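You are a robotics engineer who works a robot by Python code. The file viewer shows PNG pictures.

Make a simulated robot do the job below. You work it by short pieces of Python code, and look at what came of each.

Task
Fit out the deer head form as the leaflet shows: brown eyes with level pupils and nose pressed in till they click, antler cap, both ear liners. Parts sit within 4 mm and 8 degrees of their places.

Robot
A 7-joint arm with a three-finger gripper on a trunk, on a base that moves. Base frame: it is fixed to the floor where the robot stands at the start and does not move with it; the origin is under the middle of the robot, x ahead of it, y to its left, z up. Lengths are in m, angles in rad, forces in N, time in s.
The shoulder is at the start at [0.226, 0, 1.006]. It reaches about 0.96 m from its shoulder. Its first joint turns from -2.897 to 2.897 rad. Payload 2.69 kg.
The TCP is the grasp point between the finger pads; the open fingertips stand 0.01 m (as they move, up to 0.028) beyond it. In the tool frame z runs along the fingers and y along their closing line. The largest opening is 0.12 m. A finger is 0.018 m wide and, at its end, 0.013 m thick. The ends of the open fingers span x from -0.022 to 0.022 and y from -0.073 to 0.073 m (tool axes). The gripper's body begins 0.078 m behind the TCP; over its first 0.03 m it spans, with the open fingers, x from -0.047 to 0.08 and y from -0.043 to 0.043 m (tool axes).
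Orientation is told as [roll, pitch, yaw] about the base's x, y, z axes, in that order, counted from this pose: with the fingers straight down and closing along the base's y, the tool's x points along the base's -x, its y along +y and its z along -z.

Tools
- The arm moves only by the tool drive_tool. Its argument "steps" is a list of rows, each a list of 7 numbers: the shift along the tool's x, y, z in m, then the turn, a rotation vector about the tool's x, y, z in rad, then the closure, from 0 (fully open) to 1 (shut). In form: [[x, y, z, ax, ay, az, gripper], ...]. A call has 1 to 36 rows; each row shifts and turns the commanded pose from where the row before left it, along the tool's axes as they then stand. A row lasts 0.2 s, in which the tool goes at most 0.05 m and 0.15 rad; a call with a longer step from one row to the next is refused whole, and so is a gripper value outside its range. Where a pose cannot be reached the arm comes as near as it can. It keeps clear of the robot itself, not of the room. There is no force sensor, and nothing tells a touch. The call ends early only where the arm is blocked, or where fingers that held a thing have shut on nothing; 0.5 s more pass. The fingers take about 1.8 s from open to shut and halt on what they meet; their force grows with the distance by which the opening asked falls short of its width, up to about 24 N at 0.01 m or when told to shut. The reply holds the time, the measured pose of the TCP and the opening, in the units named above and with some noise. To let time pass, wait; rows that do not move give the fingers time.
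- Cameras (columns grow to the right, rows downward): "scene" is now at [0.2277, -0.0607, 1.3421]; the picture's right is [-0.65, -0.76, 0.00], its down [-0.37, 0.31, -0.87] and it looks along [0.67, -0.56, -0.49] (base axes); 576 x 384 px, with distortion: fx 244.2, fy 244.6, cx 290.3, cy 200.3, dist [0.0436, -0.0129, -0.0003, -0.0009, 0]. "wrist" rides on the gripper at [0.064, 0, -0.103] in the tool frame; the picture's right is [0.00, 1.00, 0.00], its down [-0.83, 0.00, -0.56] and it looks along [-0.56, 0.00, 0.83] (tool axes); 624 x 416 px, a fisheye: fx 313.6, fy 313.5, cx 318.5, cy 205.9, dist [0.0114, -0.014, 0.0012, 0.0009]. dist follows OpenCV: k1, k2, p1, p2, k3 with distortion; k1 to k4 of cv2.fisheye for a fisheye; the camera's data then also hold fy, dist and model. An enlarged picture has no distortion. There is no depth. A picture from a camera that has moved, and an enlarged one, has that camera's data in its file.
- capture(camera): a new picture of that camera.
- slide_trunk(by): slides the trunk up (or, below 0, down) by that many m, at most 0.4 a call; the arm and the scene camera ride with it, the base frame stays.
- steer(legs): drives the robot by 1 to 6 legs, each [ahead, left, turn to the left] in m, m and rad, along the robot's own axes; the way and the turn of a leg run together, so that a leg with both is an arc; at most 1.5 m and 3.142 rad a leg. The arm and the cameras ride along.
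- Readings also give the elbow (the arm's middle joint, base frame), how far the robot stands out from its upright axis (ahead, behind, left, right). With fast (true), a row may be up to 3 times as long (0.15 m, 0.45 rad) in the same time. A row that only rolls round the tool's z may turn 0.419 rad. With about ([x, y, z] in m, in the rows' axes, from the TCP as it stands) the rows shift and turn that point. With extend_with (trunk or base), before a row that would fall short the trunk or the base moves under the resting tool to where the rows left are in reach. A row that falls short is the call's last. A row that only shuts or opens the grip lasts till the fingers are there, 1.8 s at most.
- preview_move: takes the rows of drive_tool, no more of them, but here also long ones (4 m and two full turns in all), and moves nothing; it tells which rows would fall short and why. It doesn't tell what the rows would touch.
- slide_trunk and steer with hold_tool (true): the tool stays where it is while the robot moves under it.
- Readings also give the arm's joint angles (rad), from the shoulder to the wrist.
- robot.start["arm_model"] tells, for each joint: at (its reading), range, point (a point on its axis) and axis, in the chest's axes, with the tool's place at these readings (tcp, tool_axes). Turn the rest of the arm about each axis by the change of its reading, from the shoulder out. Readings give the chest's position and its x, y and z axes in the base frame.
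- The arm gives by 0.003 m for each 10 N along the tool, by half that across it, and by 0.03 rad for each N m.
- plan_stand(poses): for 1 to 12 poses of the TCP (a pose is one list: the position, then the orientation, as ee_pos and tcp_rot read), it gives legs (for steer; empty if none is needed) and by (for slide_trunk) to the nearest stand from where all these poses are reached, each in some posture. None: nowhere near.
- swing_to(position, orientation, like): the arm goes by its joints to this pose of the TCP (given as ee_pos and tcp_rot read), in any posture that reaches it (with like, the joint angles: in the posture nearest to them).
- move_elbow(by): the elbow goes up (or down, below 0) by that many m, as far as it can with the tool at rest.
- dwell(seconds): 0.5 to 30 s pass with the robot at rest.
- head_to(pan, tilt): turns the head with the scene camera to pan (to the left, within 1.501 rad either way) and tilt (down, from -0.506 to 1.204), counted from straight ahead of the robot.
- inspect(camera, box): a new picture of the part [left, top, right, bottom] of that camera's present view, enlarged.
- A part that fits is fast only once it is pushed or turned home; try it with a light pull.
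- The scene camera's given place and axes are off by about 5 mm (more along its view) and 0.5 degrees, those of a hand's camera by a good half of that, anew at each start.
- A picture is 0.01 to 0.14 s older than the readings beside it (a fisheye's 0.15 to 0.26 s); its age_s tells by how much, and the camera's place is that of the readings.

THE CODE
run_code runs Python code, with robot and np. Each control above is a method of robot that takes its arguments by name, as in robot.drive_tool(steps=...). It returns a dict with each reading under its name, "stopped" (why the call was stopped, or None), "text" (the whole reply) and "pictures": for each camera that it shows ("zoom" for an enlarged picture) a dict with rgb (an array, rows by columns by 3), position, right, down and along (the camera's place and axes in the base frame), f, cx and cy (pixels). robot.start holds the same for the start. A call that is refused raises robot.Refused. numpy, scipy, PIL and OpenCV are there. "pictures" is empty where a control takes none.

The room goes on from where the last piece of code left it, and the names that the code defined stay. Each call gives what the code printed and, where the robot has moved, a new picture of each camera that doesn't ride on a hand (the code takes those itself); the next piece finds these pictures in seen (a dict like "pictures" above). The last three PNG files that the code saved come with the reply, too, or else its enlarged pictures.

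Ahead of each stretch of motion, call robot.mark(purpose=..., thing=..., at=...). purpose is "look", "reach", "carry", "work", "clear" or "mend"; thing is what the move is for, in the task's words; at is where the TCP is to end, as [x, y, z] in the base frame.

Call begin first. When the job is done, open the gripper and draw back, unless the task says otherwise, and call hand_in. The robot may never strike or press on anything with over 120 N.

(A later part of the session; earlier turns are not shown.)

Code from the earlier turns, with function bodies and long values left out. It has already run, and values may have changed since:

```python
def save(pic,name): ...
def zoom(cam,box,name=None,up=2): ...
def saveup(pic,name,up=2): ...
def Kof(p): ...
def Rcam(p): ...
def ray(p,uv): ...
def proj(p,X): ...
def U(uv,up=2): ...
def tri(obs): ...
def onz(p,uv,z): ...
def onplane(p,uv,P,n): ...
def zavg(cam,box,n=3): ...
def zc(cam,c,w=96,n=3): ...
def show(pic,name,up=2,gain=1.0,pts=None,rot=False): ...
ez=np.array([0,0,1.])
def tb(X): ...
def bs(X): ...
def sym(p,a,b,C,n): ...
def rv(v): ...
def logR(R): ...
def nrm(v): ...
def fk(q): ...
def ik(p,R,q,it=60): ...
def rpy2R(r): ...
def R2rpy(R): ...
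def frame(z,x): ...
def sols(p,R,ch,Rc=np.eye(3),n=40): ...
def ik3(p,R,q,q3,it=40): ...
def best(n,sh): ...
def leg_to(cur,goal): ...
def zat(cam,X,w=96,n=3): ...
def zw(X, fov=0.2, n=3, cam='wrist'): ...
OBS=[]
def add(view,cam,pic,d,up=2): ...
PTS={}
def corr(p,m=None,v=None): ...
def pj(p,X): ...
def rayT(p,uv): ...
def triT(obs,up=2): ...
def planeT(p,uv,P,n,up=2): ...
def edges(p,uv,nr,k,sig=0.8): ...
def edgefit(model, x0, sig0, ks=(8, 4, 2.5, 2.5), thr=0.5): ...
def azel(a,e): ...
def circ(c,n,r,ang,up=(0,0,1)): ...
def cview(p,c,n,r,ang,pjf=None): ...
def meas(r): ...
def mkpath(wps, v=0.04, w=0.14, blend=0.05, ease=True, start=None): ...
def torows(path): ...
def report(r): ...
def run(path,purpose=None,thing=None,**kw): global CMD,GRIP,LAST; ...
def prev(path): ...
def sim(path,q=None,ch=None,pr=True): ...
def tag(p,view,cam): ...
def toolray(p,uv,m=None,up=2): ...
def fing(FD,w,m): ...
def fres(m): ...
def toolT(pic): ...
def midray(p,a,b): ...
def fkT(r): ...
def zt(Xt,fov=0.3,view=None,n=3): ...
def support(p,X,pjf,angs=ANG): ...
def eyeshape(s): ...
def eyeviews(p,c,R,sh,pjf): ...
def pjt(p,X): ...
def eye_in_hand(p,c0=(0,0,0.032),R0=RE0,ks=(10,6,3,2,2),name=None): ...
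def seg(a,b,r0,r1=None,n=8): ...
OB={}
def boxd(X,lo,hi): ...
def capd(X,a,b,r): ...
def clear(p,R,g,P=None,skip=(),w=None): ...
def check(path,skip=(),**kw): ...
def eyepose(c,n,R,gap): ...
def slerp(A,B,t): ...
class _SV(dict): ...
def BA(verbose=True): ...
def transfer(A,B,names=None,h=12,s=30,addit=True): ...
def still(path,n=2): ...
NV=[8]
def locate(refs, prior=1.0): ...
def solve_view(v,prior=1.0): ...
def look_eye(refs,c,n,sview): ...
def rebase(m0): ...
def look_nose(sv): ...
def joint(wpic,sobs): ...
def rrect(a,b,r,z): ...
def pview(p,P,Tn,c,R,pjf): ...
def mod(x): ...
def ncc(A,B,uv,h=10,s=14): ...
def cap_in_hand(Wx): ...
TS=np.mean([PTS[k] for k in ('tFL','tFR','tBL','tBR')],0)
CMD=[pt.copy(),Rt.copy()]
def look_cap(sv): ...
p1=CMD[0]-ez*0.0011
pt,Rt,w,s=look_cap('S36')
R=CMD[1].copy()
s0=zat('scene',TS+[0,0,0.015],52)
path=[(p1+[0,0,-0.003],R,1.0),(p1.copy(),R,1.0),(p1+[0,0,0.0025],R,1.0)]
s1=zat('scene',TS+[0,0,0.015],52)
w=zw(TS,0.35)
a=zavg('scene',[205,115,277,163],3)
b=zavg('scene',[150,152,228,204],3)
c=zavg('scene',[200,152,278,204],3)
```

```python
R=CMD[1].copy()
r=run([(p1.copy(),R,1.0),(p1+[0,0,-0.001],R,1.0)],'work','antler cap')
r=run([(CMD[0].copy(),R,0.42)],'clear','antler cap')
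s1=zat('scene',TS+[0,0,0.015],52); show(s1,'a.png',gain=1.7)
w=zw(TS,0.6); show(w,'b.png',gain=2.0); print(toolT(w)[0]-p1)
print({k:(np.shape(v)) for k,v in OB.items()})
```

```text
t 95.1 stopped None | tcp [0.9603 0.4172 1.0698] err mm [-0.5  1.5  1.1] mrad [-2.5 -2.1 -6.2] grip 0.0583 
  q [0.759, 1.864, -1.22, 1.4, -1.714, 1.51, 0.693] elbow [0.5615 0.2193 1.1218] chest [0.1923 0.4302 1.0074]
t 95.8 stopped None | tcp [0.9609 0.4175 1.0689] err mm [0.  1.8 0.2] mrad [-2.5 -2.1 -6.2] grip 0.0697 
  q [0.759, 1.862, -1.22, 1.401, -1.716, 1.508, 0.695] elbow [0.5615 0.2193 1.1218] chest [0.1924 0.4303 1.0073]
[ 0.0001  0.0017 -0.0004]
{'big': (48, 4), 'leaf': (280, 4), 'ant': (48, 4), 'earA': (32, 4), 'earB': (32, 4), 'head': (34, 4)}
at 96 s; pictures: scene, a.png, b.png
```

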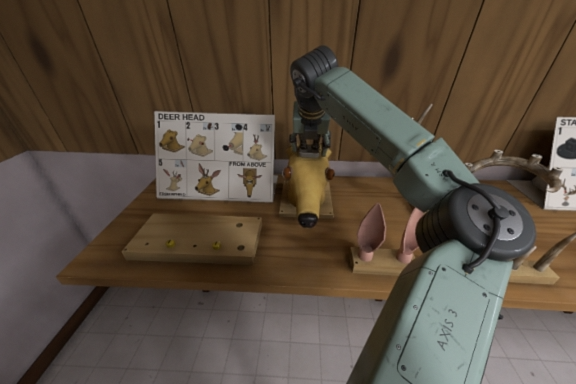

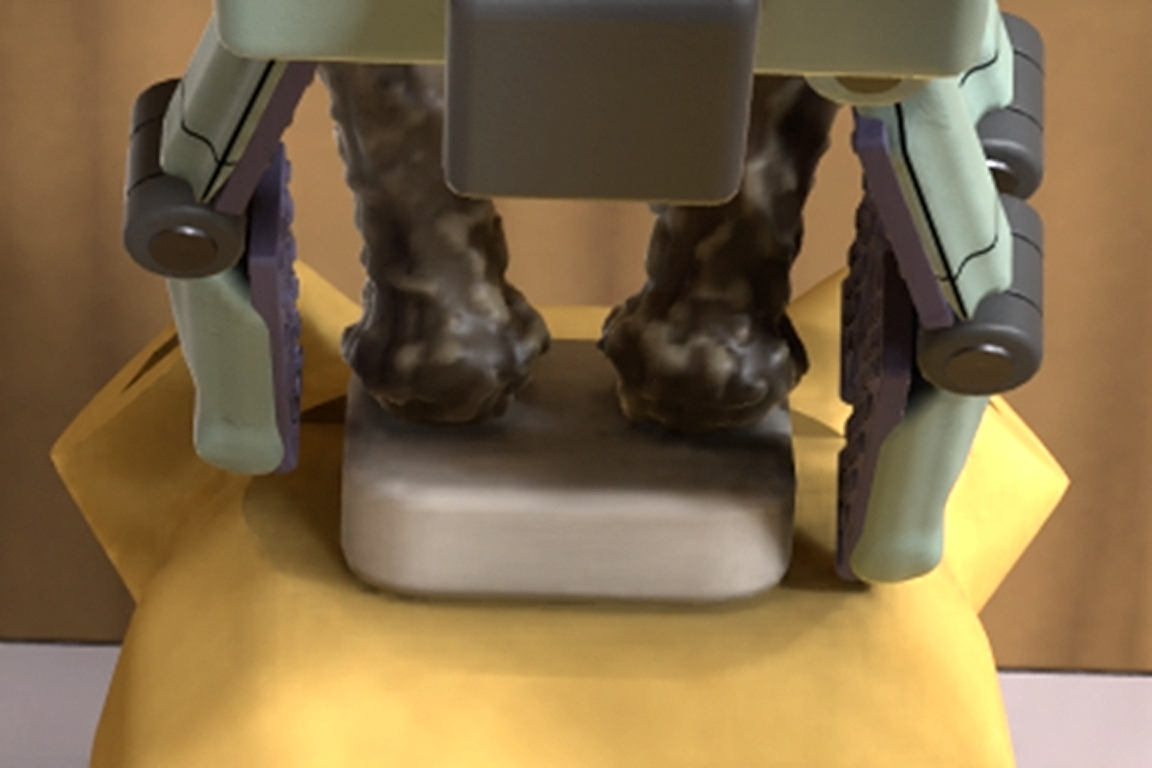

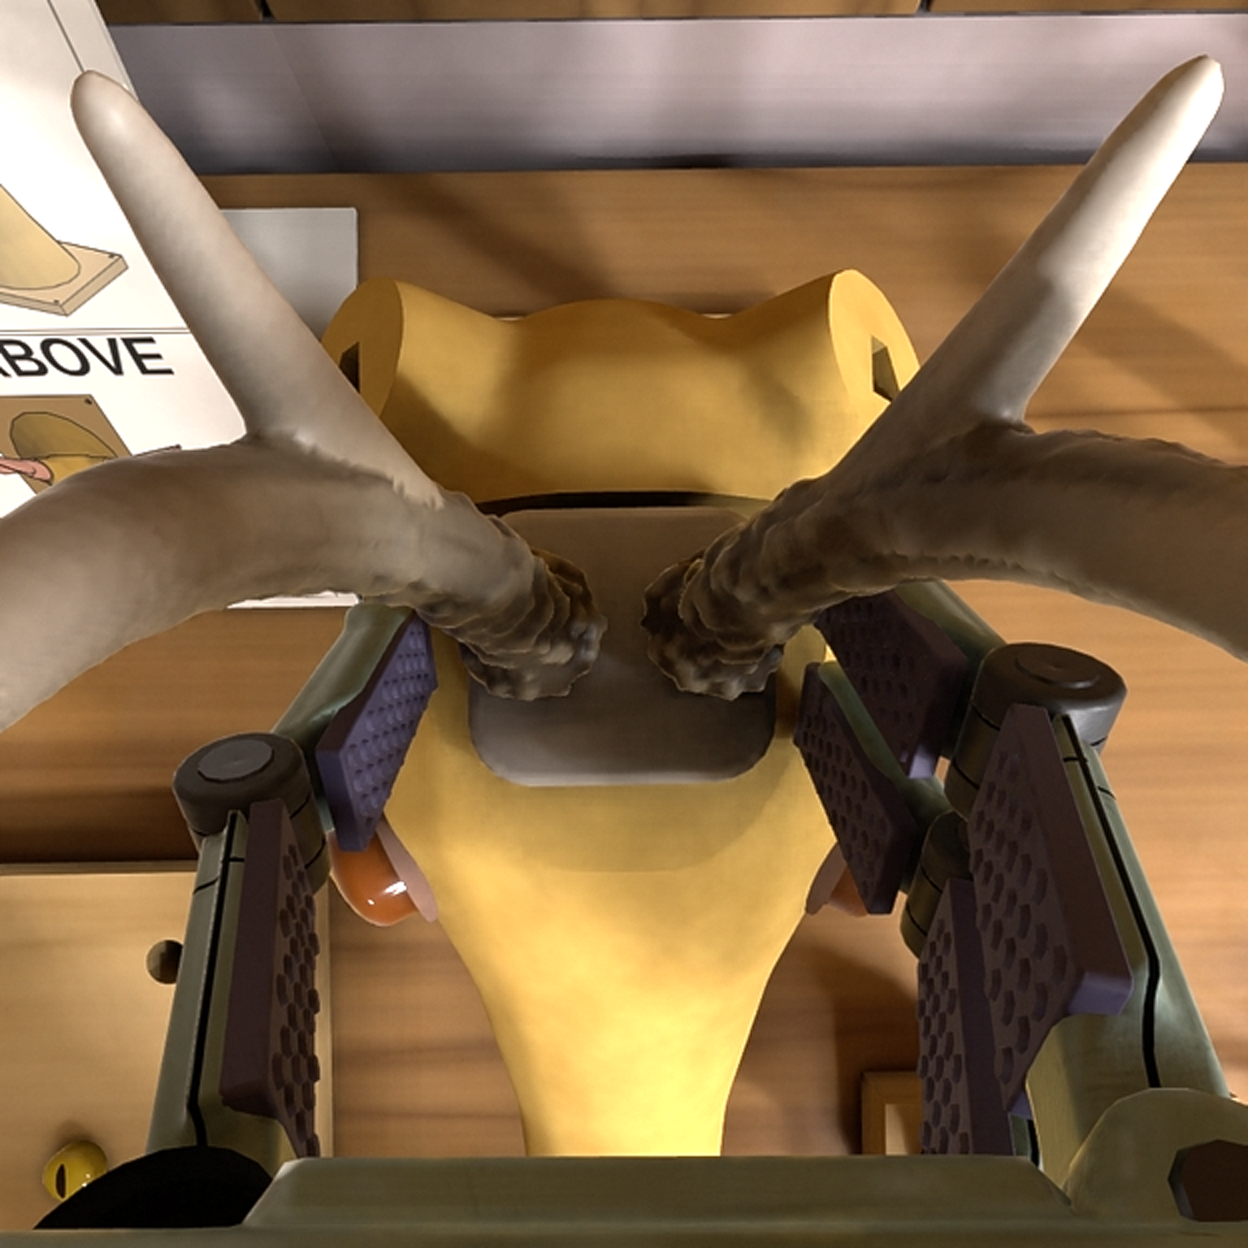

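```python
OB['ant']=OB['ant']+[0.116,-0.2005,0.182,0]
for k in ['A_l','A_r','A_rb','A_t','B_l','B_r','B_lb','B_rb','B_t','earS1','earS2','earC1','earC2','earC3']:
    print(k,PTS.get(k))
# ear point cloud in its own frame
def earcloud():
    P=[]
    for h in np.linspace(0,0.027,6):
        for a in np.linspace(0,2*np.pi,20,endpoint=False): P.append([0.018*np.cos(a),0.018*np.sin(a),h])
    for h in np.linspace(0.029,0.16,30):
        hw=np.interp(h,[0.027,0.045,0.08,0.125,0.16],[0.014,0.0235,0.032,0.022,0.002])
        xe=np.interp(h,[0.027,0.08,0.125,0.16],[-0.006,-0.012,-0.003,0.013]); xb=np.interp(h,[0.027,0.045,0.16],[0.014,0.018,0.018])
        for a in np.linspace(-np.pi/2,np.pi/2,9): P.append([xe+(xb-xe)*np.cos(a),hw*np.sin(a),h])
    return np.array(P)
EC=earcloud()
def Rz(d): return rv(np.array([0,0,np.radians(d)]))
def setear(name,p,R): OB[name]=np.c_[EC@R.T+p,np.zeros(len(EC))]
pA=np.array([0.7575,0.265,0.85]); RA=Rz(-15); pB=np.array([0.7575,0.169,0.85]); RB=Rz(19.5)
setear('earA',pA,RA); setear('earB',pB,RB)
def ortho(X,Z):
    Z=nrm(np.array(Z,float)); X=np.array(X,float); X=nrm(X-Z*(X@Z)); return np.c_[X,np.cross(Z,X),Z]
pL=np.mean([PTS['LE%d'%i] for i in (1,2,3,4)],0); RL=ortho([0.989,0.10,-0.106],[0.146,-0.68,0.72])
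pRr=np.mean([PTS['RE%d'%i] for i in (1,2,3,4)],0); RRr=ortho([0.989,-0.10,-0.106],[0.146,0.68,0.72])
def grip_in_ear(phi,pitch,h=0.024,d=0.016):
    f,t=np.radians(phi),np.radians(pitch)
    z=np.array([np.cos(t)*np.cos(f),np.cos(t)*np.sin(f),-np.sin(t)]); x=nrm(ez-z*(z@ez)); Rg=np.c_[x,np.cross(z,x),z]
    return np.array([0,0,h])-d*z,Rg
def clear(p,R,g,P=None,skip=(),w=None):
    w=(max(0.12*(1-g),0.034) if w is None else w)/2; out={}
    for k,O in OB.items():
        if k in skip: continue
        X=O[:,:3]; T=(X-p)@R
        D={'fing':np.minimum(boxd(T,[-.022,w,-.015],[.022,w+.015,.028]),boxd(T,[-.011,-w-.015,-.015],[.011,-w,.028])),
           'knuck':np.minimum(boxd(T,[-.022,w+.005,-.045],[.022,w+.022,-.006]),boxd(T,[-.011,-w-.022,-.045],[.011,-w-.005,-.006])),
           'prox':np.minimum(boxd(T,[-.022,.015,-.08],[.022,.043,-.03]),boxd(T,[-.011,-.043,-.08],[.011,-.015,-.03])),'body':boxd(T,[-.031,-.043,-.135],[.031,.043,-.078]),'box':boxd(T,[-.047,-.02,-.135],[-.03,.02,-.08]),
           'cam':boxd(T,[.03,-.016,-.14],[.085,.016,-.088]),'wr':capd(T,np.array([0,0,-.14]),np.array([0,0,-.2]),.04),'j6':np.linalg.norm(T-[0,0,-.235],axis=1)-.054}
        if P is not None: D['fore']=capd(X,P[3],P[5],.038); D['elb']=np.linalg.norm(X-P[3],axis=1)-.075
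        n=min(D,key=lambda n:(D[n]-O[:,3]).min()); out[k]=(round(float((D[n]-O[:,3]).min()),3),n)
    return out
print(pL,pRr); print(OB['head'].round(3))
for phi in (25,30,35,40,45):
  for pitch in (12,20,28):
    pg,Rg=grip_in_ear(phi,pitch)
    c=clear(pA+RA@pg,RA@Rg,0.55); c2=clear(pL+RL@pg,RL@Rg,0.55); c3=clear(pL+RL@(pg+[0,0,0.03]),RL@Rg,1)
    print(phi,pitch,'pick B',c['earB'],'| ins',c2['ant'],c2['head'],c2['big'],'pre',c3['big'])
```

```text
A_l [0.754  0.2977 0.9308]
A_r [0.7373 0.2357 0.9309]
A_rb [0.748  0.2518 0.8768]
A_t [0.771  0.2598 1.011 ]
B_l [0.7356 0.1936 0.9307]
B_r [0.757  0.133  0.9303]
B_lb [0.746  0.1785 0.878 ]
B_rb [0.7562 0.1522 0.8768]
B_t [0.7707 0.1725 1.0109]
earS1 [0.7348 0.2888 0.8511]
earS2 [0.7811 0.1427 0.851 ]
earC1 [0.7278 0.2956 0.8509]
earC2 [0.7297 0.135  0.8494]
earC3 [0.7861 0.2954 0.8518]
[1.0318 0.3593 1.0312] [1.0319 0.4713 1.0314]
[[0.808 0.414 0.942 0.027]
 [0.817 0.414 0.944 0.028]
 [0.826 0.414 0.946 0.03 ]
 [0.835 0.414 0.948 0.031]
 [0.843 0.414 0.949 0.032]
 [0.852 0.414 0.951 0.033]
 [0.861 0.414 0.953 0.035]
 [0.87  0.414 0.955 0.036]
 [0.87  0.414 0.955 0.036]
 [0.883 0.414 0.957 0.039]
 [0.896 0.414 0.96  0.042]
 [0.909 0.414 0.962 0.045]
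 [0.921 0.414 0.965 0.049]
 [0.934 0.414 0.967 0.052]
 [0.947 0.414 0.97  0.055]
 [0.96  0.414 0.972 0.058]
 [0.96  0.414 0.972 0.058]
 [0.969 0.414 0.973 0.058]
 [0.977 0.414 0.974 0.058]
 [0.986 0.414 0.975 0.058]
 [0.994 0.414 0.977 0.058]
 [1.003 0.414 0.978 0.058]
 [1.011 0.414 0.979 0.058]
 [1.02  0.414 0.98  0.058]
 [1.02  0.414 0.98  0.055]
 [1.023 0.414 0.961 0.057]
 [1.026 0.414 0.943 0.059]
 [1.029 0.414 0.924 0.061]
 [1.031 0.414 0.906 0.064]
 [1.034 0.414 0.887 0.066]
 [1.037 0.414 0.869 0.068]
 [1.04  0.414 0.85  0.07 ]
 [1.035 0.364 1.02  0.022]
 [1.035 0.464 1.02  0.022]]
25 12 pick B (0.021, 'knuck') | ins (0.018, 'knuck') (0.002, 'fing') (0.065, 'body') pre (0.052, 'body')
25 20 pick B (0.02, 'knuck') | ins (0.02, 'knuck') (0.001, 'fing') (0.056, 'body') pre (0.044, 'body')
25 28 pick B (0.019, 'knuck') | ins (0.022, 'knuck') (0.001, 'fing') (0.047, 'body') pre (0.035, 'body')
30 12 pick B (0.018, 'knuck') | ins (0.02, 'knuck') (0.002, 'fing') (0.053, 'body') pre (0.042, 'body')
30 20 pick B (0.017, 'knuck') | ins (0.022, 'knuck') (0.001, 'fing') (0.045, 'body') pre (0.034, 'body')
30 28 pick B (0.015, 'knuck') | ins (0.024, 'knuck') (0.001, 'fing') (0.038, 'body') pre (0.025, 'body')
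35 12 pick B (0.015, 'knuck') | ins (0.022, 'knuck') (0.002, 'fing') (0.042, 'body') pre (0.03, 'body')
35 20 pick B (0.013, 'knuck') | ins (0.025, 'knuck') (0.001, 'fing') (0.035, 'body') pre (0.022, 'body')
35 28 pick B (0.011, 'knuck') | ins (0.025, 'fing') (0.001, 'fing') (0.03, 'body') pre (0.016, 'body')
40 12 pick B (0.011, 'knuck') | ins (0.025, 'fing') (0.002, 'fing') (0.032, 'body') pre (0.019, 'body')
40 20 pick B (0.009, 'knuck') | ins (0.025, 'fing') (0.001, 'fing') (0.027, 'body') pre (0.012, 'body')
40 28 pick B (0.008, 'knuck') | ins (0.024, 'fing') (0.001, 'fing') (0.023, 'wr') pre (0.009, 'body')
45 12 pick B (0.006, 'knuck') | ins (0.024, 'fing') (0.002, 'fing') (0.023, 'wr') pre (0.009, 'body')
45 20 pick B (0.005, 'knuck') | ins (0.024, 'fing') (0.001, 'fing') (0.016, 'wr') pre (0.006, 'body')
45 28 pick B (0.006, 'knuck') | ins (0.023, 'fing') (0.001, 'fing') (0.01, 'wr') pre (0.002, 'wr')
at 96 s; pictures: none, as the robot has not moved
```

```python
pg,Rg=grip_in_ear(30,18,h=0.027)
pAg,RAg=pA+RA@pg,RA@Rg; pLg,RLg=pL+RL@pg,RL@Rg
print(pAg,RAg,pLg,RLg)
p0=CMD[0].copy(); R0=CMD[1].copy()
pre=pAg-0.075*RAg[:,2]
path=mkpath([(p0+0.075*nrm(np.array([-0.8,0,0.6])),R0,0.42),(np.array([0.74,0.32,1.07]),slerp(R0,RAg,0.45),0.48),(pre+[-0.02,0,0.04],RAg,0.52),(pre,RAg,0.52)],v=0.045,blend=0.06)
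print(len(path)); check(path)
print(prev(path))
q1=sim(path,pr=False)[-1][0]
pa=mkpath([(pAg,RAg,0.54),(pAg+[0,0,0.05],RAg,1.0)],start=(pre,RAg,0.52),blend=0)
check(pa,q=q1,skip=('earA',)); q2=sim(pa,q=q1,pr=False)[-1][0]
pb=mkpath([(pAg+[0.03,0,0.13],slerp(RAg,RLg,0.2),1.0),(pLg+0.035*RL[:,2]-0.06*RL[:,0],RLg,1.0),(pLg+0.03*RL[:,2],RLg,1.0),(pLg,RLg,1.0)],start=pa[-1])
check(pb,q=q2,skip=('earA',))
print([j['range'] for j in robot.start['arm_model']['joints']] if 'joints' in robot.start['arm_model'] else robot.start['arm_model'])
```

```text
[0.7428 0.2611 0.8819] [[ 0.2985  0.2588  0.9187]
 [ 0.08   -0.9659  0.2462]
 [ 0.9511  0.     -0.309 ]] [1.0234 0.3308 1.0504] [[ 0.4035  0.4946  0.7698]
 [-0.5069 -0.5796  0.6381]
 [ 0.7617 -0.6477  0.0169]]
12
[0.943 0.416 1.082]  [ 0.79  1.88 -1.19  1.44 -1.69  1.54  0.71] el [0.55 0.21 1.13] [('ant', 0.003, 'fing'), ('head', 0.026, 'fing')]
[0.906 0.411 1.103]  [ 0.87  1.9  -1.12  1.56 -1.65  1.57  0.75] el [0.53 0.19 1.14] [('ant', 0.031, 'fing'), ('head', 0.059, 'fing')]
[0.866 0.394 1.103]  [ 1.01  1.86 -1.05  1.75 -1.64  1.55  0.79] el [0.5  0.16 1.13] [('head', 0.072, 'fing'), ('ant', 0.073, 'fing')]
[0.828 0.373 1.094]  [ 1.16  1.79 -0.99  1.93 -1.66  1.51  0.79] el [0.46 0.12 1.1 ] [('head', 0.079, 'fing'), ('earA', 0.098, 'fing')]
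[0.792 0.351 1.084]  [ 1.3   1.7  -0.94  2.09 -1.67  1.47  0.78] el [0.42 0.1  1.08] [('earA', 0.062, 'fing'), ('head', 0.085, 'fing')]
[0.756 0.329 1.07 ]  [ 1.43  1.59 -0.9   2.24 -1.69  1.42  0.73] el [0.37 0.08 1.04] [('earA', 0.031, 'fing'), ('head', 0.09, 'fing')]
[0.726 0.307 1.046]  [ 1.57  1.43 -0.9   2.37 -1.73  1.35  0.63] el [0.32 0.07 0.98] [('earA', 0.023, 'fing'), ('earB', 0.083, 'fing')]
[0.703 0.286 1.016]  [ 1.72  1.24 -0.95  2.47 -1.78  1.27  0.48] el [0.27 0.08 0.91] [('earA', 0.025, 'fing'), ('earB', 0.061, 'fing')]
[0.68  0.266 0.983]  [ 1.88  1.03 -1.04  2.52 -1.78  1.2   0.25] el [0.22 0.12 0.84] [('earA', 0.032, 'fing'), ('earB', 0.048, 'fing')]
[0.663 0.248 0.948]  [ 2.07  0.82 -1.17  2.53 -1.75  1.15 -0.03] el [0.19 0.17 0.77] [('earB', 0.041, 'fing'), ('earA', 0.042, 'fing')]
[0.667 0.243 0.919]  [ 2.14  0.72 -1.28  2.5  -1.77  1.13 -0.17] el [0.19 0.21 0.74] [('earB', 0.029, 'fing'), ('earA', 0.034, 'fing')]
[0.674 0.243 0.905]  [ 2.15  0.69 -1.32  2.49 -1.81  1.13 -0.2 ] el [0.19 0.21 0.74] [('earB', 0.025, 'fing'), ('earA', 0.03, 'fing')]
every row is in reach
None
[0.691 0.247 0.899]  [ 2.1   0.69 -1.34  2.47 -1.86  1.1  -0.18] el [0.2  0.21 0.73] [('earB', 0.022, 'fing'), ('head', 0.132, 'fing')]
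[0.725 0.256 0.888]  [ 2.    0.69 -1.35  2.42 -1.97  1.06 -0.15] el [0.23 0.2  0.73] [('earB', 0.016, 'knuck'), ('head', 0.11, 'fing')]
[0.743 0.261 0.887]  [ 1.93  0.7  -1.34  2.39 -2.01  1.04 -0.11] el [0.24 0.2  0.74] [('earB', 0.017, 'knuck'), ('head', 0.101, 'fing')]
[0.743 0.261 0.898]  [ 1.9   0.72 -1.3   2.39 -2.    1.05 -0.08] el [0.25 0.19 0.74] [('earB', 0.019, 'prox'), ('head', 0.101, 'fing')]
[0.743 0.261 0.909]  [ 1.87  0.75 -1.27  2.4  -1.99  1.06 -0.05] el [0.25 0.18 0.75] [('earB', 0.019, 'prox'), ('head', 0.099, 'fing')]
[0.743 0.261 0.92 ]  [ 1.85  0.78 -1.23  2.4  -1.98  1.07 -0.02] el [0.25 0.17 0.76] [('earB', 0.02, 'prox'), ('head', 0.097, 'fing')]
[0.743 0.261 0.928]  [ 1.83  0.79 -1.21  2.4  -1.97  1.07 -0.  ] el [0.26 0.17 0.76] [('earB', 0.02, 'prox'), ('head', 0.096, 'fing')]
[0.743 0.261 0.932]  [ 1.82  0.8  -1.2   2.4  -1.97  1.07  0.01] el [0.26 0.16 0.77] [('earB', 0.021, 'prox'), ('head', 0.096, 'fing')]
[0.75  0.261 0.95 ]  [ 1.77  0.85 -1.14  2.37 -1.92  1.07  0.05] el [0.27 0.15 0.78] [('earB', 0.019, 'prox'), ('head', 0.094, 'fing')]
[0.765 0.261 0.986]  [ 1.67  0.93 -1.04  2.3  -1.83  1.06  0.12] el [0.29 0.13 0.81] [('earB', 0.021, 'prox'), ('head', 0.094, 'fing')]
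[0.791 0.265 1.014]  [ 1.57  0.99 -0.97  2.19 -1.75  1.03  0.16] el [0.32 0.12 0.83] [('earB', 0.026, 'prox'), ('head', 0.095, 'fing')]
[0.826 0.272 1.031]  [ 1.46  1.03 -0.94  2.07 -1.68  0.99  0.18] el [0.36 0.12 0.84] [('earB', 0.024, 'body'), ('head', 0.09, 'fing')]
[0.862 0.279 1.044]  [ 1.35  1.05 -0.91  1.94 -1.61  0.94  0.17] el [0.39 0.12 0.85] [('earB', 0.018, 'body'), ('head', 0.082, 'fing')]
[0.898 0.287 1.057]  [ 1.24  1.07 -0.87  1.81 -1.53  0.9   0.15] el [0.42 0.13 0.86] [('earB', 0.028, 'wr'), ('head', 0.076, 'fing')]
[0.934 0.294 1.069]  [ 1.13  1.1  -0.83  1.66 -1.43  0.87  0.11] el [0.46 0.14 0.86] [('earB', 0.023, 'j6'), ('ant', 0.058, 'fing')]
[0.972 0.301 1.077]  [ 1.02  1.13 -0.79  1.51 -1.35  0.86  0.04] el [0.49 0.16 0.87] [('earB', 0.01, 'fore'), ('ant', 0.037, 'fing')]
[1.01  0.308 1.074]  [ 0.92  1.16 -0.76  1.36 -1.31  0.84 -0.04] el [0.52 0.17 0.89] [('earB', -0.013, 'fore'), ('head', 0.024, 'fing')]
[1.025 0.321 1.06 ]  [ 0.88  1.15 -0.77  1.32 -1.32  0.82 -0.07] el [0.53 0.18 0.88] [('earB', -0.033, 'fore'), ('head', 0.007, 'fing')]
[1.023 0.331 1.05 ]  [ 0.89  1.13 -0.79  1.35 -1.33  0.8  -0.06] el [0.52 0.19 0.88] [('earB', -0.034, 'fore'), ('head', -0.005, 'fing')]
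{'at': [0.15324, 1.86035, -1.17042, 1.85616, -1.16483, 1.85232, -1.31982], 'range': [[-2.86234, 2.86234], [-1.15192, 2.16421], [-2.56563, 2.56563], [0.03491, 2.56563], [-2.86234, 2.86234], [-2.00713, 2.00713], [-3.00197, 3.00197]], 'point': [[0.1, 0.0, 0.1], [0.1, 0.0, 0.0], [0.2023, -0.0158, 0.0308], [0.4421, -0.0199, 0.1159], [0.4471, 0.0915, 0.1614], [0.389, 0.3194, 0.2294], [0.389, 0.3194, 0.1594]], 'axis': [[0.0, 0.0, -1.0], [-0.1526, -0.9883, 0.0], [0.9472, -0.1462, 0.2855], [-0.3193, -0.345, 0.8826], [-0.2373, 0.9308, 0.278], [-0.969, -0.2471, 0.0002], [-0.0003, 0.0001, -1.0]], 'slides': [False, False, False, False, False, False, False], 'tcp': [0.389, 0.3194, -0.006], 'tool_axes': [[-1.0, 0.0014, 0.0003], [0.0014, 1.0, 0.0001], [-0.0003, 0.0001, -1.0]]}
at 96 s; pictures: scene
```

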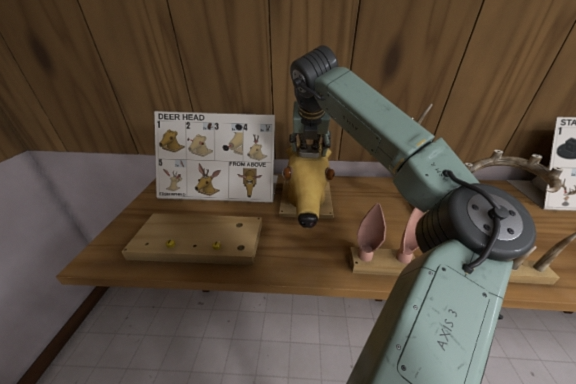

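```python
pg,Rg=grip_in_ear(30,26,h=0.0285,d=0.014)
pAg,RAg=pA+RA@pg,RA@Rg; pLg,RLg=pL+RL@pg,RL@Rg
pre=pAg-0.06*RAg[:,2]
path=mkpath([(p0+0.075*nrm(np.array([-0.8,0,0.6])),R0,0.42),(np.array([0.72,0.335,1.07]),slerp(R0,RAg,0.45),0.48),(pAg-0.115*RAg[:,2]+[0,0,0.015],RAg,0.52),(pre,RAg,0.53)],v=0.045,blend=0.06)
print(len(path)); check(path)
prev(path)
c2=clear(pLg,RLg,0.55); c3=clear(pLg+0.03*RL[:,2],RLg,1); print(c2,c3, pLg-0.235*RLg[:,2])
print(OB['big'].round(3))
```

```text
13
[0.944 0.416 1.081]  [ 0.79  1.88 -1.19  1.44 -1.69  1.53  0.7 ] el [0.56 0.21 1.13] [('ant', 0.003, 'fing'), ('head', 0.025, 'fing')]
[0.908 0.413 1.102]  [ 0.86  1.9  -1.13  1.55 -1.65  1.57  0.75] el [0.54 0.2  1.14] [('ant', 0.029, 'fing'), ('head', 0.057, 'fing')]
[0.868 0.401 1.105]  [ 0.99  1.88 -1.06  1.72 -1.63  1.57  0.79] el [0.51 0.17 1.13] [('ant', 0.069, 'fing'), ('head', 0.073, 'fing')]
[0.83  0.384 1.097]  [ 1.11  1.82 -1.    1.89 -1.63  1.54  0.81] el [0.47 0.13 1.11] [('head', 0.08, 'fing'), ('earA', 0.107, 'fing')]
[0.793 0.367 1.088]  [ 1.24  1.75 -0.94  2.04 -1.63  1.52  0.81] el [0.43 0.11 1.09] [('earA', 0.075, 'fing'), ('head', 0.086, 'fing')]
[0.756 0.35  1.078]  [ 1.36  1.67 -0.89  2.18 -1.63  1.5   0.79] el [0.39 0.09 1.07] [('earA', 0.052, 'fing'), ('head', 0.092, 'fing')]
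[0.723 0.33  1.06 ]  [ 1.48  1.55 -0.86  2.31 -1.64  1.46  0.72] el [0.35 0.07 1.02] [('earA', 0.043, 'fing'), ('head', 0.098, 'fing')]
[0.699 0.306 1.036]  [ 1.61  1.4  -0.87  2.41 -1.67  1.41  0.6 ] el [0.31 0.07 0.97] [('earA', 0.038, 'fing'), ('earB', 0.085, 'fing')]
[0.681 0.282 1.006]  [ 1.74  1.22 -0.91  2.48 -1.7   1.36  0.43] el [0.26 0.08 0.9 ] [('earA', 0.039, 'fing'), ('earB', 0.066, 'fing')]
[0.663 0.258 0.977]  [ 1.88  1.04 -0.98  2.51 -1.7   1.31  0.21] el [0.22 0.12 0.84] [('earA', 0.045, 'fing'), ('earB', 0.052, 'fing')]
[0.661 0.241 0.94 ]  [ 1.99  0.87 -1.09  2.49 -1.73  1.27 -0.  ] el [0.21 0.16 0.79] [('earB', 0.035, 'fing'), ('earA', 0.042, 'fing')]
[0.682 0.245 0.92 ]  [ 1.97  0.83 -1.16  2.47 -1.82  1.25 -0.03] el [0.22 0.16 0.77] [('earA', 0.018, 'fing'), ('earB', 0.019, 'fing')]
[0.693 0.248 0.911]  [ 1.95  0.81 -1.19  2.46 -1.86  1.23 -0.03] el [0.22 0.17 0.77] [('earA', 0.011, 'fing'), ('earB', 0.02, 'fing')]
every row is in reach
{'big': (0.038, 'body'), 'leaf': (0.198, 'fing'), 'ant': (0.026, 'knuck'), 'earA': (0.089, 'j6'), 'earB': (0.053, 'j6'), 'head': (0.003, 'fing')} {'big': (0.025, 'body'), 'leaf': (0.219, 'fing'), 'ant': (0.052, 'knuck'), 'earA': (0.115, 'j6'), 'earB': (0.074, 'j6'), 'head': (0.023, 'fing')} [0.8601 0.1651 1.074 ]
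[[ 0.993  0.116  1.008  0.012]
 [ 1.001  0.111  1.028  0.011]
 [ 1.01   0.106  1.049  0.009]
 [ 1.018  0.101  1.07   0.008]
 [ 1.027  0.097  1.091  0.007]
 [ 1.036  0.092  1.111  0.006]
 [ 1.044  0.087  1.132  0.004]
 [ 1.053  0.082  1.153  0.003]
 [ 0.979  0.168  0.989  0.012]
 [ 0.982  0.165  1.01   0.011]
 [ 0.985  0.161  1.03   0.009]
 [ 0.988  0.157  1.051  0.008]
 [ 0.992  0.154  1.072  0.007]
 [ 0.995  0.15   1.092  0.006]
 [ 0.998  0.147  1.113  0.004]
 [ 1.002  0.143  1.133  0.003]
 [ 0.979  0.168  0.989  0.012]
 [ 0.982  0.165  1.001  0.011]
 [ 0.986  0.163  1.013  0.009]
 [ 0.99   0.16   1.025  0.008]
 [ 0.994  0.157  1.037  0.007]
 [ 0.998  0.155  1.049  0.006]
 [ 1.002  0.152  1.061  0.004]
 [ 1.006  0.149  1.073  0.003]
 [ 0.979  0.168  0.989  0.015]
 [ 0.984  0.153  0.981  0.013]
 [ 0.989  0.139  0.972  0.012]
 [ 0.994  0.124  0.964  0.01 ]
 [ 0.999  0.109  0.956  0.008]
 [ 1.004  0.094  0.947  0.006]
 [ 1.009  0.08   0.939  0.005]
 [ 1.014  0.065  0.93   0.003]
 [ 0.979  0.168  0.989  0.015]
 [ 0.981  0.161  0.992  0.015]
 [ 0.983  0.153  0.995  0.015]
 [ 0.985  0.146  0.997  0.015]
 [ 0.987  0.138  1.     0.015]
 [ 0.989  0.131  1.002  0.015]
 [ 0.991  0.123  1.005  0.015]
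 [ 0.993  0.116  1.008  0.015]
 [ 0.993  0.116  1.008  0.018]
 [ 0.999  0.099  0.991  0.018]
 [ 1.006  0.082  0.974  0.018]
 [ 1.012  0.064  0.958  0.018]
 [ 1.019  0.047  0.941  0.018]
 [ 1.026  0.03   0.924  0.018]
 [ 1.032  0.013  0.907  0.018]
 [ 1.039 -0.004  0.891  0.018]]
at 96 s; pictures: scene
```

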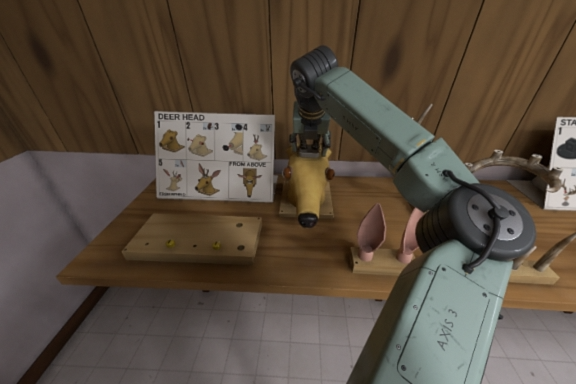

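```python
pre=pAg-0.07*RAg[:,2]
path=mkpath([(p0+0.08*nrm(np.array([-0.9,0,0.42])),R0,0.40),(np.array([0.72,0.335,1.07]),slerp(R0,RAg,0.45),0.48),(pAg-0.12*RAg[:,2]+[0,0,0.015],RAg,0.53),(pre,RAg,0.53)],v=0.042,blend=0.06)
r=run(still(path),'reach','ear liner')
Wa={}
Wa['ear']=tag(zw(pA+[0,0,0.06],0.62),'W37','wrist'); Wa['base']=tag(zw(pA+[0,0,0.015],0.25),'W37','wrist'); NV[0]=38
show(Wa['ear'],'a.png',gain=1.6,pts=pj(Wa['ear'],np.array([PTS[k] for k in ['A_l','A_r','A_rb','A_t','B_l','B_lb','earS1','earC1','earC3']])))
show(Wa['base'],'b.png',gain=1.6,pts=pj(Wa['base'],OB['earA'][list(range(20))+list(range(100,120)),:3]))
f=robot.capture(camera='wrist')['pictures']['wrist']; show(f,'c.png',gain=1.5)
print(toolT(Wa['ear'])[0]-CMD[0])
```

```text
t 99.0 stopped None | tcp [0.6838 0.2463 0.9155] err mm [-0.7  0.8  0.2] mrad [ 6.  -0.5 -4.1] grip 0.0559 
  q [1.943, 0.785, -1.143, 2.471, -1.838, 1.281, -0.03] elbow [0.2263 0.1726 0.7608] chest [0.1932 0.4301 1.0044]
[-0.0015  0.0012  0.001 ]
at 99 s; pictures: scene, a.png, b.png, c.png
```

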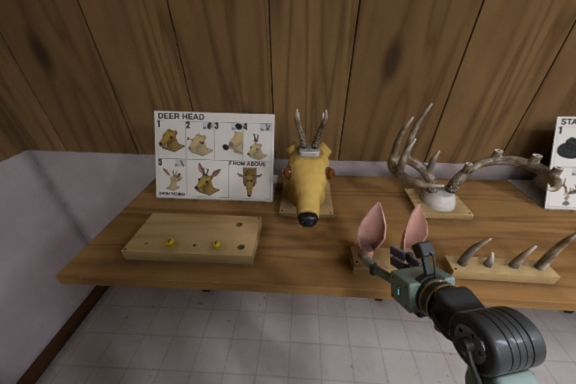

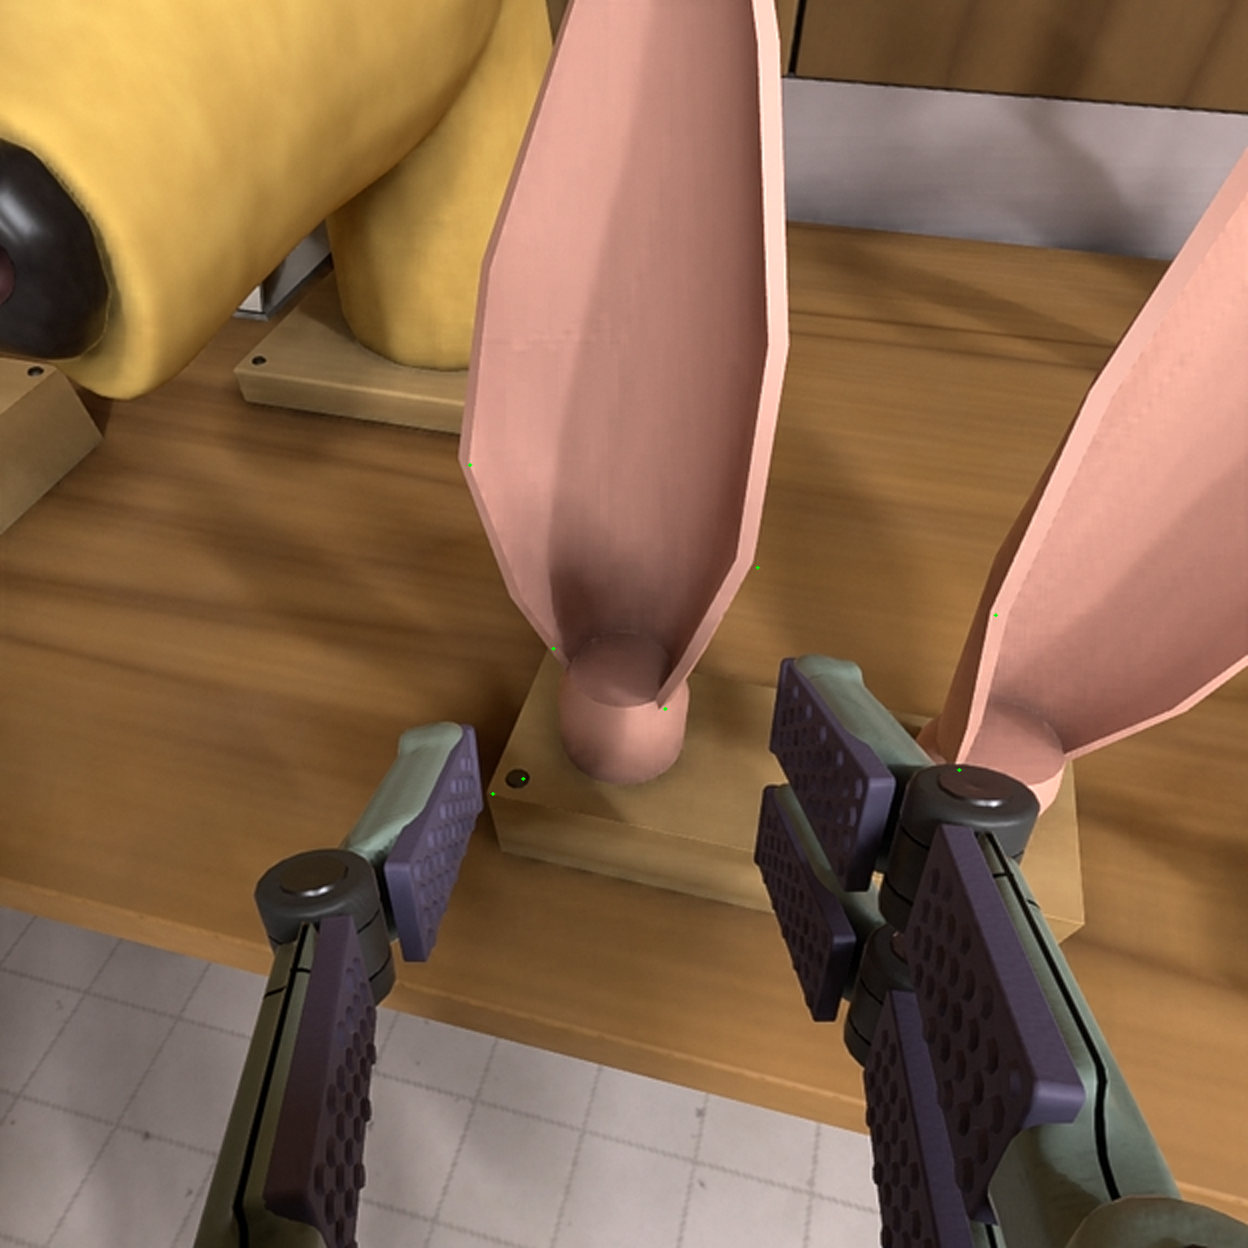

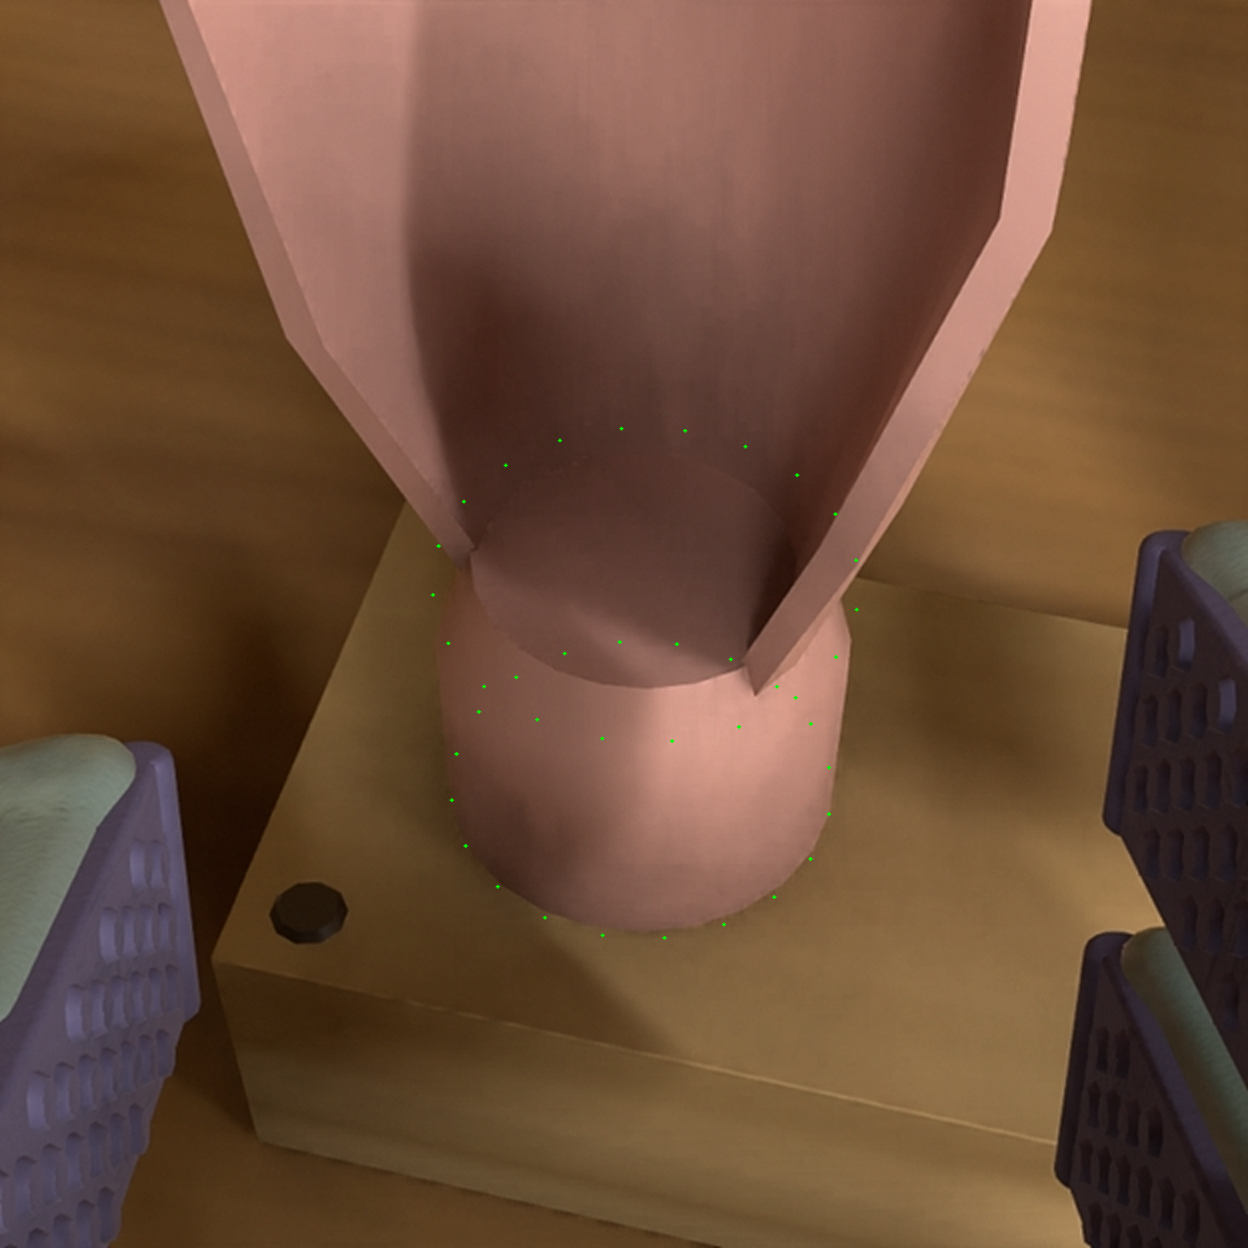

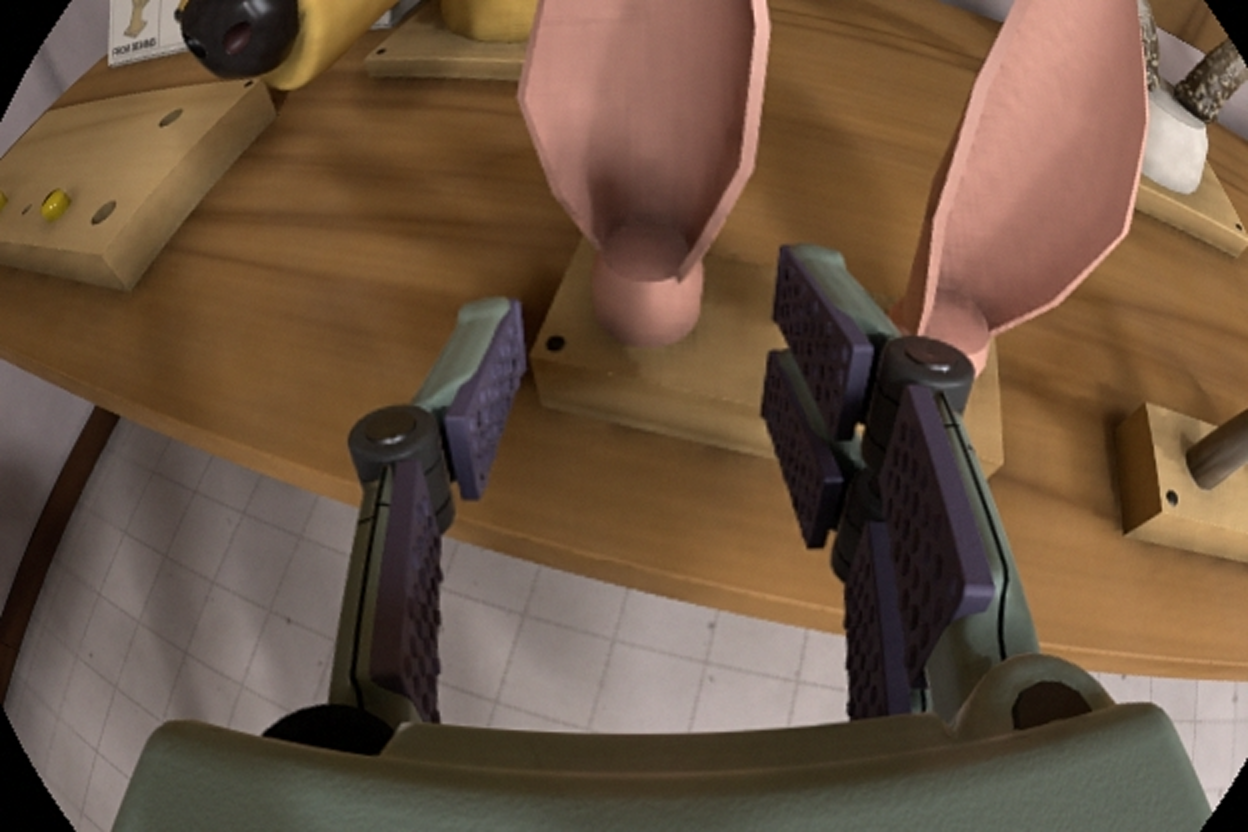

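```python
S37={}
S37['ears']=tag(zat('scene',np.array([0.755,0.22,0.93]),112),'S37','scene'); show(S37['ears'],'a.png',gain=1.7)
S37['A']=tag(zat('scene',pA+[0,0,0.07],64),'S37','scene'); show(S37['A'],'b.png',gain=1.7)
S37['head']=tag(zat('scene',np.array([0.95,0.415,1.03]),150),'S37','scene'); show(S37['head'],'c.png',gain=1.7)
```

```text
at 99 s; pictures: a.png, b.png, c.png
```

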